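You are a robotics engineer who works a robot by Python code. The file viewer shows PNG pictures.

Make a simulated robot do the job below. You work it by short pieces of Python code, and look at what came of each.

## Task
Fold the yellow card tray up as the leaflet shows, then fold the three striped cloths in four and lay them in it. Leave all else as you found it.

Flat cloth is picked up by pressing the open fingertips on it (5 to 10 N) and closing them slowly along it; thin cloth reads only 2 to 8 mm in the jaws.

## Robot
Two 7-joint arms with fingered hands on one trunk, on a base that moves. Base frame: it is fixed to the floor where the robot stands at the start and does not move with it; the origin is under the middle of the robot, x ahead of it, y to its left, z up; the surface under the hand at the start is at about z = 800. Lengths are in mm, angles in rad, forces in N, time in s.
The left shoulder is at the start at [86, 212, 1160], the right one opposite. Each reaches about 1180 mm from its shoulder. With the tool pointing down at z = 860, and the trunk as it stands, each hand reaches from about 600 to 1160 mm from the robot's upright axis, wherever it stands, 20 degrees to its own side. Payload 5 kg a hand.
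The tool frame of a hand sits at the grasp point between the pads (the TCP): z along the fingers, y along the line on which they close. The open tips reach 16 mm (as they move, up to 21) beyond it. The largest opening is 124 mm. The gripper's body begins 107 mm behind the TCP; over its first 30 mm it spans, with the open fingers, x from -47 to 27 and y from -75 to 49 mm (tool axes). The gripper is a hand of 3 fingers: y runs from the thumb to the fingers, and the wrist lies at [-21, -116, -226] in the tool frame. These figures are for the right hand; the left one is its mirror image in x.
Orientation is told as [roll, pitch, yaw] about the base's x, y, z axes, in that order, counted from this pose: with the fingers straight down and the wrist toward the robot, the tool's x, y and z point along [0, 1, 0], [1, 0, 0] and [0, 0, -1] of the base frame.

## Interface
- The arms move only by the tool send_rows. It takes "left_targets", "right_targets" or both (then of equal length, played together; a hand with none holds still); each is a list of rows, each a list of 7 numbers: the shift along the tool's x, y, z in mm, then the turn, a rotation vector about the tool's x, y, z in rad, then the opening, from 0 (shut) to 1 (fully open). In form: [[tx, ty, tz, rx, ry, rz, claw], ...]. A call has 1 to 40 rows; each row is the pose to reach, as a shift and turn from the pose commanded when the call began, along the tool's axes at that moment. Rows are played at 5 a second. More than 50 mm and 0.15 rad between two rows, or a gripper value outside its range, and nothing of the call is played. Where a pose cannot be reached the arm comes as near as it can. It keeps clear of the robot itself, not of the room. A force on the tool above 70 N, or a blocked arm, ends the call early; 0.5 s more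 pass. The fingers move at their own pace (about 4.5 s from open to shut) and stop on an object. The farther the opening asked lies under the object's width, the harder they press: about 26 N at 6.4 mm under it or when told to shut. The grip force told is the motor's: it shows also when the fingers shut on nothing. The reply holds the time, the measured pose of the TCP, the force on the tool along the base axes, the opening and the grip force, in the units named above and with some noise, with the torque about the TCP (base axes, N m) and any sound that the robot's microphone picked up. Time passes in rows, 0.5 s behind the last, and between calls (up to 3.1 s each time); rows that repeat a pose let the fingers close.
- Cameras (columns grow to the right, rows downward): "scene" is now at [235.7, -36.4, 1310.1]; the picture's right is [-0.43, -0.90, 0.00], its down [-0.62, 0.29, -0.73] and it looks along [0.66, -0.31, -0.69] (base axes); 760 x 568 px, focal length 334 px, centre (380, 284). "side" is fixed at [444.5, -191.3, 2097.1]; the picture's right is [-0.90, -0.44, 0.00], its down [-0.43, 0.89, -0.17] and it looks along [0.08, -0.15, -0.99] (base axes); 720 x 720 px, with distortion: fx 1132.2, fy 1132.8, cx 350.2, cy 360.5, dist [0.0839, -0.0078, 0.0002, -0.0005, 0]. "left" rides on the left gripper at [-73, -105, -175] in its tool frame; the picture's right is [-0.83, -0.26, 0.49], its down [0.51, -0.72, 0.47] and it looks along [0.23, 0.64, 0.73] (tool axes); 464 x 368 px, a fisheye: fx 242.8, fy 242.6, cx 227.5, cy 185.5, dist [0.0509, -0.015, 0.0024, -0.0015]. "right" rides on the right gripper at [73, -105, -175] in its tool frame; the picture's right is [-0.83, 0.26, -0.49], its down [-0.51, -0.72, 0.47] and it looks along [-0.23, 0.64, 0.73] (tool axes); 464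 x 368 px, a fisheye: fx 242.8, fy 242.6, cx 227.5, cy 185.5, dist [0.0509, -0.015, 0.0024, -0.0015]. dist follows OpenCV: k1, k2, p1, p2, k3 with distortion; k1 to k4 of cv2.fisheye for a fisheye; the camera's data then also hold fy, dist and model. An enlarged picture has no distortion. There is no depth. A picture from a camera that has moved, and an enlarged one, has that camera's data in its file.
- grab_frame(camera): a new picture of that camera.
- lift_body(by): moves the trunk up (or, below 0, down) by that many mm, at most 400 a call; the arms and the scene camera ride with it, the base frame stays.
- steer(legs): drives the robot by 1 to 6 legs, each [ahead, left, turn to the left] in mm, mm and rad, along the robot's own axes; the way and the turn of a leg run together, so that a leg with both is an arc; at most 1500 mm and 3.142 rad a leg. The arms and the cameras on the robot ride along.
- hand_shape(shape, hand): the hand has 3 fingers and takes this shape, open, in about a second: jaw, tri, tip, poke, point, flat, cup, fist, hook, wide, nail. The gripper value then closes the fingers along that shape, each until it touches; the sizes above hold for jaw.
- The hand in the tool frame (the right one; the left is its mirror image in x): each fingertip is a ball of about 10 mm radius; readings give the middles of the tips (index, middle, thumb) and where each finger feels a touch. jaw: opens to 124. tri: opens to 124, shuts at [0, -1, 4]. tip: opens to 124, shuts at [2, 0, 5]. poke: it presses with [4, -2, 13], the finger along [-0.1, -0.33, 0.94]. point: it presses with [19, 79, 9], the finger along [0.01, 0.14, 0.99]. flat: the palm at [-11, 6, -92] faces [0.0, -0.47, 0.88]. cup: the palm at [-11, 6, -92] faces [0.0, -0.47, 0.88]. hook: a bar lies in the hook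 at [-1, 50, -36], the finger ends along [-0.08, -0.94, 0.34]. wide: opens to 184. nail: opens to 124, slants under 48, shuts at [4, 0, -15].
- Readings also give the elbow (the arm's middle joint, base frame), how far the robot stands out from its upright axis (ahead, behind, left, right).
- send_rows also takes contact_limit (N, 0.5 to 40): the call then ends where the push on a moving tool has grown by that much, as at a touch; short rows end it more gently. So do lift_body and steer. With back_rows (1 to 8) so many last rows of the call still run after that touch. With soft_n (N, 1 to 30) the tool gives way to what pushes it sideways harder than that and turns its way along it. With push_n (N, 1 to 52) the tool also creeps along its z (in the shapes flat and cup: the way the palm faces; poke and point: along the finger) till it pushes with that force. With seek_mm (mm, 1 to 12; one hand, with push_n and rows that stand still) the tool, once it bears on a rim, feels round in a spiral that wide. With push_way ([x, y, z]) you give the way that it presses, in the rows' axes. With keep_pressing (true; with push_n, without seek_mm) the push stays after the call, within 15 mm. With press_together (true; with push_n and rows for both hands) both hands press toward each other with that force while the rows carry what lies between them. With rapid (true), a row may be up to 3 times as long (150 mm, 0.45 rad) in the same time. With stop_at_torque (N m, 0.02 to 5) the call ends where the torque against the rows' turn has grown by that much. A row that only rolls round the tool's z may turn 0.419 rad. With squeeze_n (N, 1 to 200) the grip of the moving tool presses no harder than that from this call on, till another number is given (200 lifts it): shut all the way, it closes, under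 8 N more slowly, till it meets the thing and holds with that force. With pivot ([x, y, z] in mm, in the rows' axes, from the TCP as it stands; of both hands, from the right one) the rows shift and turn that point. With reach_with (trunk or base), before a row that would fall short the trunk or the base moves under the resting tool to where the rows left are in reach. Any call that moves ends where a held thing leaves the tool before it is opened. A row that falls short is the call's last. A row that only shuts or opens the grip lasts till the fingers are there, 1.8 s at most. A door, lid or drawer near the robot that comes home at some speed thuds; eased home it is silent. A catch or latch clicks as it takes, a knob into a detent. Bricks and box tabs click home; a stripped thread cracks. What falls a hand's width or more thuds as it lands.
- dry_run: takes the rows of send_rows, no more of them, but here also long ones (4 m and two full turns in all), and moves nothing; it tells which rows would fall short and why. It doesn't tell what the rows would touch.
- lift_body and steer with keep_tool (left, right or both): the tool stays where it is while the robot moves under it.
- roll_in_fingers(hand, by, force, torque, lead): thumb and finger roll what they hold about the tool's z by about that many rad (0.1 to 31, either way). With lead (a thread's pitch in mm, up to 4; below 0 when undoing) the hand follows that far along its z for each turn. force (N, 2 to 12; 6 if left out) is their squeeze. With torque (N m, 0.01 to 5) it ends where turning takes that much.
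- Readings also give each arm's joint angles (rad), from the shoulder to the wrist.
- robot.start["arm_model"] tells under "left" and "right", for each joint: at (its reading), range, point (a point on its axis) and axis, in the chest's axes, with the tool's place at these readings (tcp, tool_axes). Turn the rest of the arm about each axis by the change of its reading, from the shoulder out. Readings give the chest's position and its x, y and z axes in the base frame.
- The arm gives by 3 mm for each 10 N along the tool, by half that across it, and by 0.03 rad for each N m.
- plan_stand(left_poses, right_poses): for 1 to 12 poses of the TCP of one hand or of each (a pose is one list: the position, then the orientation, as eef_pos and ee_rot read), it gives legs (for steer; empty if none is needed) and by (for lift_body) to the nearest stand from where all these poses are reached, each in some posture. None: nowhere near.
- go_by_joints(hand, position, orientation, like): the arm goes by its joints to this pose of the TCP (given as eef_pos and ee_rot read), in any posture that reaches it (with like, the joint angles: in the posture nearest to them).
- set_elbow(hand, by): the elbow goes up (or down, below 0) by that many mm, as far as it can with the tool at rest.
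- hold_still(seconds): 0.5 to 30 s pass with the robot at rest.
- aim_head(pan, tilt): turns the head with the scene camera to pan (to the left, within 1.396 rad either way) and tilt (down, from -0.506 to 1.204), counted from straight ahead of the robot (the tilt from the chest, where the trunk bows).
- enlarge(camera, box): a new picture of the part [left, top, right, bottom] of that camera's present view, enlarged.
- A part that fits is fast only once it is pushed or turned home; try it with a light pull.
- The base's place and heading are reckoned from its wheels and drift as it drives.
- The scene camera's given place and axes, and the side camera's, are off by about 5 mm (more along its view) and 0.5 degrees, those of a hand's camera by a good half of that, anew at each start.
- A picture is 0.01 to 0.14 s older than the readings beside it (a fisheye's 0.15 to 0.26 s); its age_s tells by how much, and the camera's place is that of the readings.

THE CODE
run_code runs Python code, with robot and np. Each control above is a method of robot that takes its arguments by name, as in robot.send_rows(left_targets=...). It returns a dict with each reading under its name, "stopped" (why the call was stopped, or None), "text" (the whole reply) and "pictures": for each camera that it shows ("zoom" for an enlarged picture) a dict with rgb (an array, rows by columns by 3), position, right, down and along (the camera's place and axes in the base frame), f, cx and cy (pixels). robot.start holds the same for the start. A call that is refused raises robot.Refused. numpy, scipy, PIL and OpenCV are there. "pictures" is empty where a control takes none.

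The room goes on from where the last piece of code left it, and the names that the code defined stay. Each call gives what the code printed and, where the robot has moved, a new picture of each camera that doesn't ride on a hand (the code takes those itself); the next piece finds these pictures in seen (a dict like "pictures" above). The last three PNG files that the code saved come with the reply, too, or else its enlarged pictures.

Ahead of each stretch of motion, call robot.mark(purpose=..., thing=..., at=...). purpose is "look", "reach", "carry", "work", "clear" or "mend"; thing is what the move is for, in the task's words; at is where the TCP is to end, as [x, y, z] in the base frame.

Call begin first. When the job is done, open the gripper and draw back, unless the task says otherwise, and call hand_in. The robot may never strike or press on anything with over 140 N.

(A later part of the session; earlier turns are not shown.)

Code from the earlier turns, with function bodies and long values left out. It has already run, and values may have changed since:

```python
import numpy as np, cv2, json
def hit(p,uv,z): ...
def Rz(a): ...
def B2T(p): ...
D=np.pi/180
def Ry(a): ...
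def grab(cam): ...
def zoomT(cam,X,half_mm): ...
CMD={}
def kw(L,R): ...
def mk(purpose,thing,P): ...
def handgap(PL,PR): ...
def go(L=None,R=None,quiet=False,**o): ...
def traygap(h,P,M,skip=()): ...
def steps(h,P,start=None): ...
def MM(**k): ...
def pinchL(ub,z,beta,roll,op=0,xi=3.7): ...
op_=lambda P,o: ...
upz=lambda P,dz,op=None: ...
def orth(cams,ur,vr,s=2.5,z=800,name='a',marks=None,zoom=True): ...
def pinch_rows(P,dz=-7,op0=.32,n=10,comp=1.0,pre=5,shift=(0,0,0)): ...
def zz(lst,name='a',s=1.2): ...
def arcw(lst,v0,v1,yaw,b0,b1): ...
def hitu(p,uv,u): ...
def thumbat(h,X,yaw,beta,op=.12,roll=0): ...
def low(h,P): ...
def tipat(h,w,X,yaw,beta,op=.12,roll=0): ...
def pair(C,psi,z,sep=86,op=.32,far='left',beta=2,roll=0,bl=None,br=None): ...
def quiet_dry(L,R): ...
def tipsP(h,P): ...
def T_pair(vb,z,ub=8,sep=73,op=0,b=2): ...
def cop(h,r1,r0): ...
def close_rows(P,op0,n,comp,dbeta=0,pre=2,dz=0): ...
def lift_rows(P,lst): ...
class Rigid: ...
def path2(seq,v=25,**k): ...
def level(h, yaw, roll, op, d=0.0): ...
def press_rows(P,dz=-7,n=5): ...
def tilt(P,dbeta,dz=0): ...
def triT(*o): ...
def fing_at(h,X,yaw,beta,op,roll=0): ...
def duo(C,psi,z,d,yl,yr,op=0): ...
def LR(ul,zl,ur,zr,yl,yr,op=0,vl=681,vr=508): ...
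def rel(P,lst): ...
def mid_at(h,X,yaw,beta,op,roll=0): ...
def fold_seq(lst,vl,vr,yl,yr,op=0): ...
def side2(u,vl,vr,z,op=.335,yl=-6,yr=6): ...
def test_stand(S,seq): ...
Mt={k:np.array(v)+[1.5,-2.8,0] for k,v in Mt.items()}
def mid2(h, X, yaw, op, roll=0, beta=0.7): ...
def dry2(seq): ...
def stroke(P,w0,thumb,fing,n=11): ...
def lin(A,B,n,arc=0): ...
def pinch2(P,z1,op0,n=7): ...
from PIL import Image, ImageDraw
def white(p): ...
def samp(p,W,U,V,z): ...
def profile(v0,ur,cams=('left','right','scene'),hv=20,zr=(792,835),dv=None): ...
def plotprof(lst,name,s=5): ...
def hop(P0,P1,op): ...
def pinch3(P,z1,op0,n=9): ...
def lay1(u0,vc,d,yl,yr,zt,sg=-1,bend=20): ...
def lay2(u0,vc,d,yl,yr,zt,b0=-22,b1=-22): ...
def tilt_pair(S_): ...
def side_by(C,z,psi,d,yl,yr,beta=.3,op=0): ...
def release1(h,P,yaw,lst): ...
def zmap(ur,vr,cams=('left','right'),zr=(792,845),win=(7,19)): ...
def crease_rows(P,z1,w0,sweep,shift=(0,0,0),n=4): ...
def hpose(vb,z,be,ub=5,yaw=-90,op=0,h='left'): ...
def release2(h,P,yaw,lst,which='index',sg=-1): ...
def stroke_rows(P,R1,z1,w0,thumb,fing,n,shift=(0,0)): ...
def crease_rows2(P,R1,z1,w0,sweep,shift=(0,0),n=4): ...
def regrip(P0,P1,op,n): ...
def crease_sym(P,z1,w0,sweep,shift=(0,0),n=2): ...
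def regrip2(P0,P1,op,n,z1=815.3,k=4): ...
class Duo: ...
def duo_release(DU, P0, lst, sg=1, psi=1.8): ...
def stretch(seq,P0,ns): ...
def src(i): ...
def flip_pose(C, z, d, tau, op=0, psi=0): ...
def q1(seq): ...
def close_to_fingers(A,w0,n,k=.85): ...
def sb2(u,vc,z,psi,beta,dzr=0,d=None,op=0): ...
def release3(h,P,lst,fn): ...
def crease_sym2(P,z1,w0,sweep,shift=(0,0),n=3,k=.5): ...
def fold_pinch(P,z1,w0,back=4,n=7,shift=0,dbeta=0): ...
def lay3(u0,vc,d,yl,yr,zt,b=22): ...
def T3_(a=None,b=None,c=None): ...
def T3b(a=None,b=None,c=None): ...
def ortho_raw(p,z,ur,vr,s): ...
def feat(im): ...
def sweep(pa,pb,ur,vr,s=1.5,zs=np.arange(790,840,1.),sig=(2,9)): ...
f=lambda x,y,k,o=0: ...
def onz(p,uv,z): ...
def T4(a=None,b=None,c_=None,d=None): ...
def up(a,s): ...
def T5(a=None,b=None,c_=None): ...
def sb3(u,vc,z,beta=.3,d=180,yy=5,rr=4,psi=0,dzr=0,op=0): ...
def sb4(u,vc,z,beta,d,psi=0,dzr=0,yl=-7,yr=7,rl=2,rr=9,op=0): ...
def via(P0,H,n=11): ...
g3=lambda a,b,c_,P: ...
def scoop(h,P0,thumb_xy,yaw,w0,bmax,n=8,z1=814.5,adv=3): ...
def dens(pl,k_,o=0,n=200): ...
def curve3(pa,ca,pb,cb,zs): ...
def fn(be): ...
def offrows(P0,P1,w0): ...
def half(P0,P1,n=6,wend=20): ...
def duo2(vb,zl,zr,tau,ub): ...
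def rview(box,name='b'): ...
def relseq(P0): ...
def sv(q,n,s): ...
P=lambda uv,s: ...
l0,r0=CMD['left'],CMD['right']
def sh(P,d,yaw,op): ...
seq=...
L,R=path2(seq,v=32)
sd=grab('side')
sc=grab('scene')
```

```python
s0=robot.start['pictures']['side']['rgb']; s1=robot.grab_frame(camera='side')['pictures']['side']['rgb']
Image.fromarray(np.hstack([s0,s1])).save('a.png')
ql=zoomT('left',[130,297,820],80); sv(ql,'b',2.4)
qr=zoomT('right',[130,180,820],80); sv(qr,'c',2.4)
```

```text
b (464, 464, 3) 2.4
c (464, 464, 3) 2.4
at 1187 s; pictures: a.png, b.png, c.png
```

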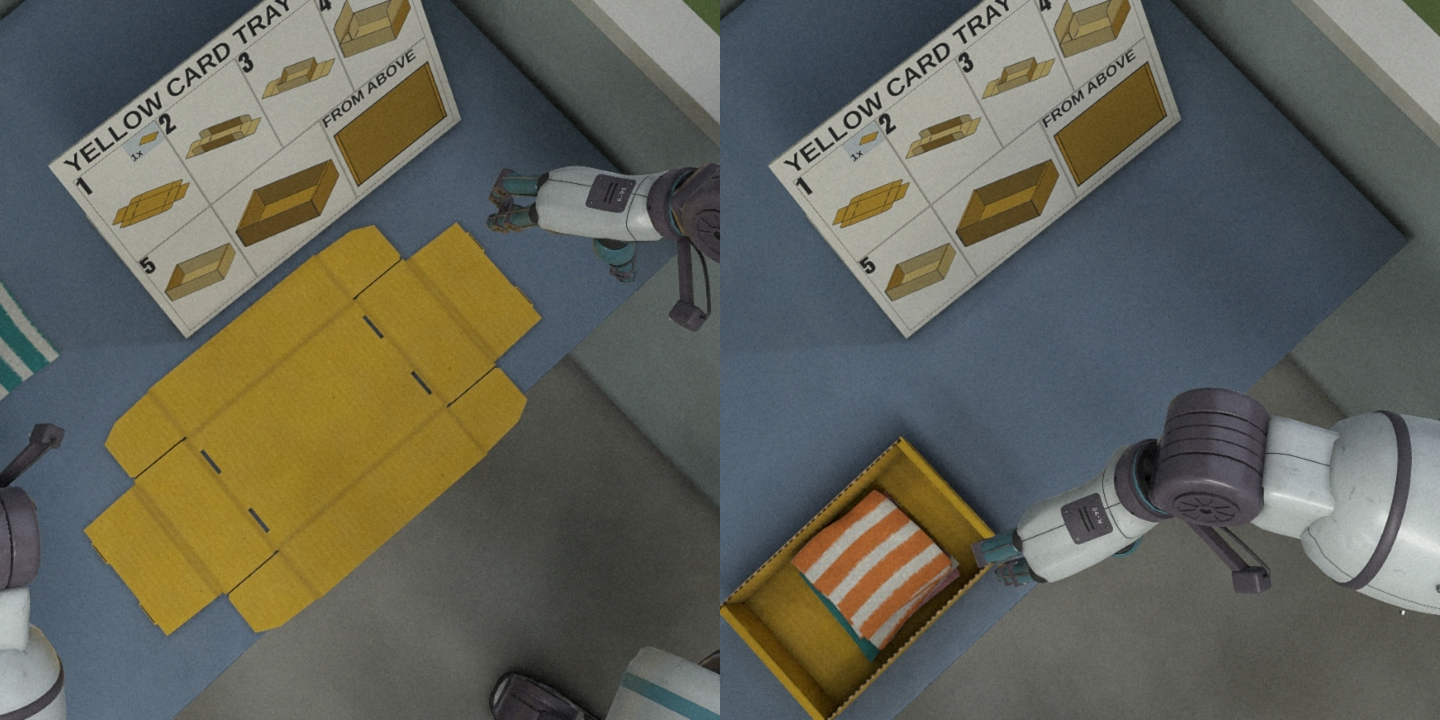

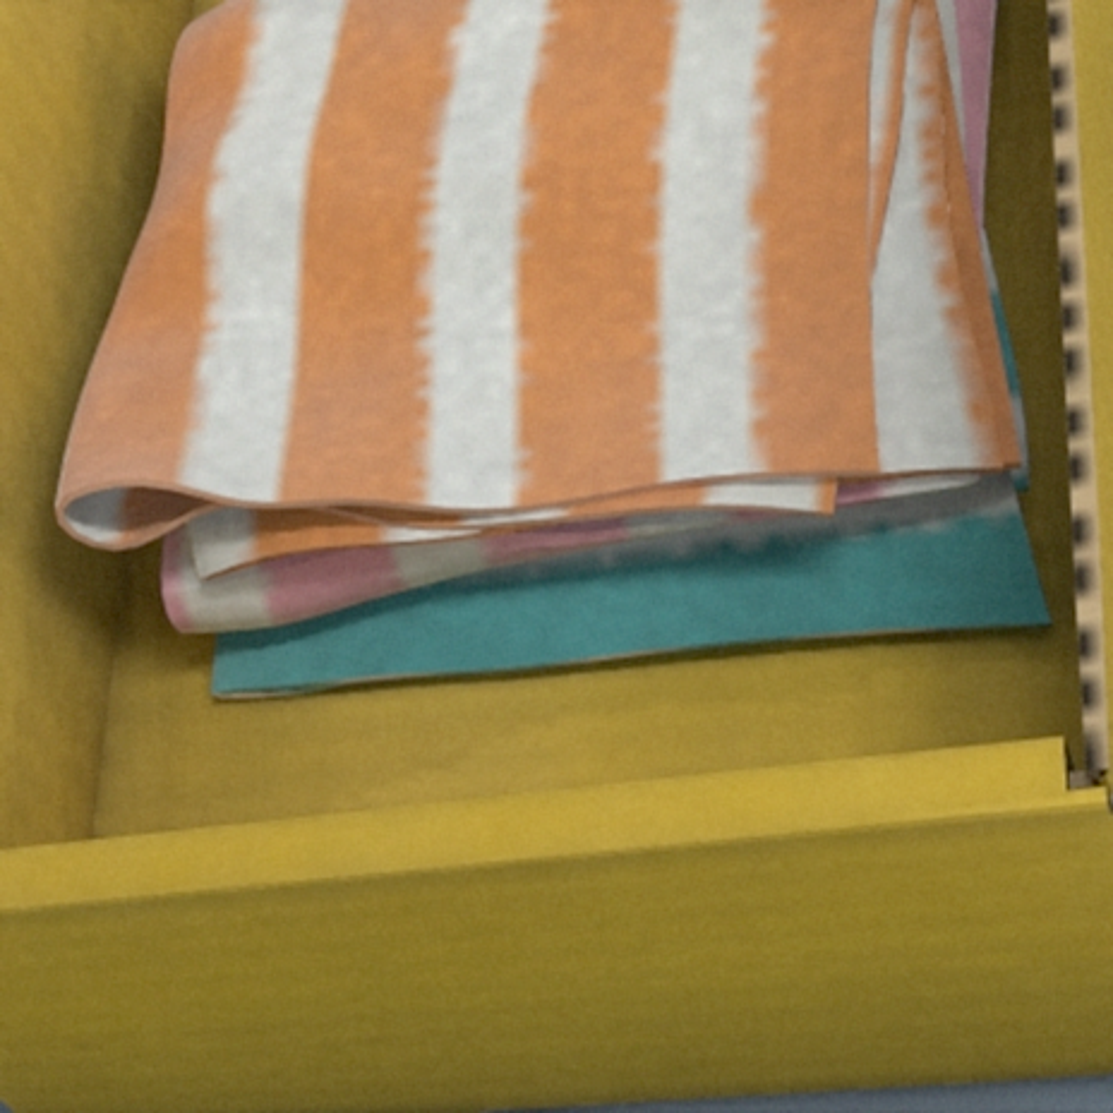

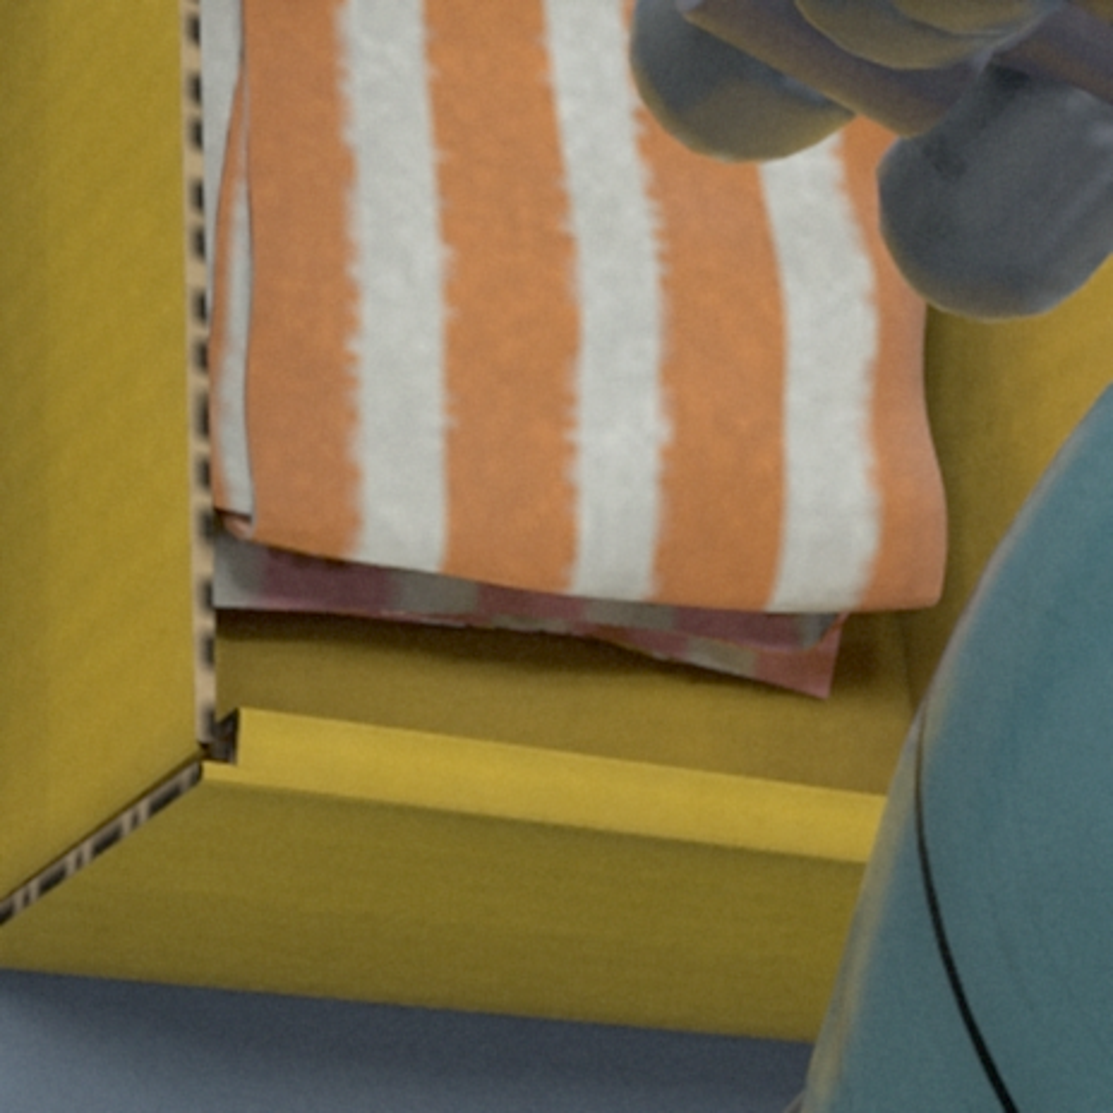

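Request:
hand_in()

```text
Handed in.
```

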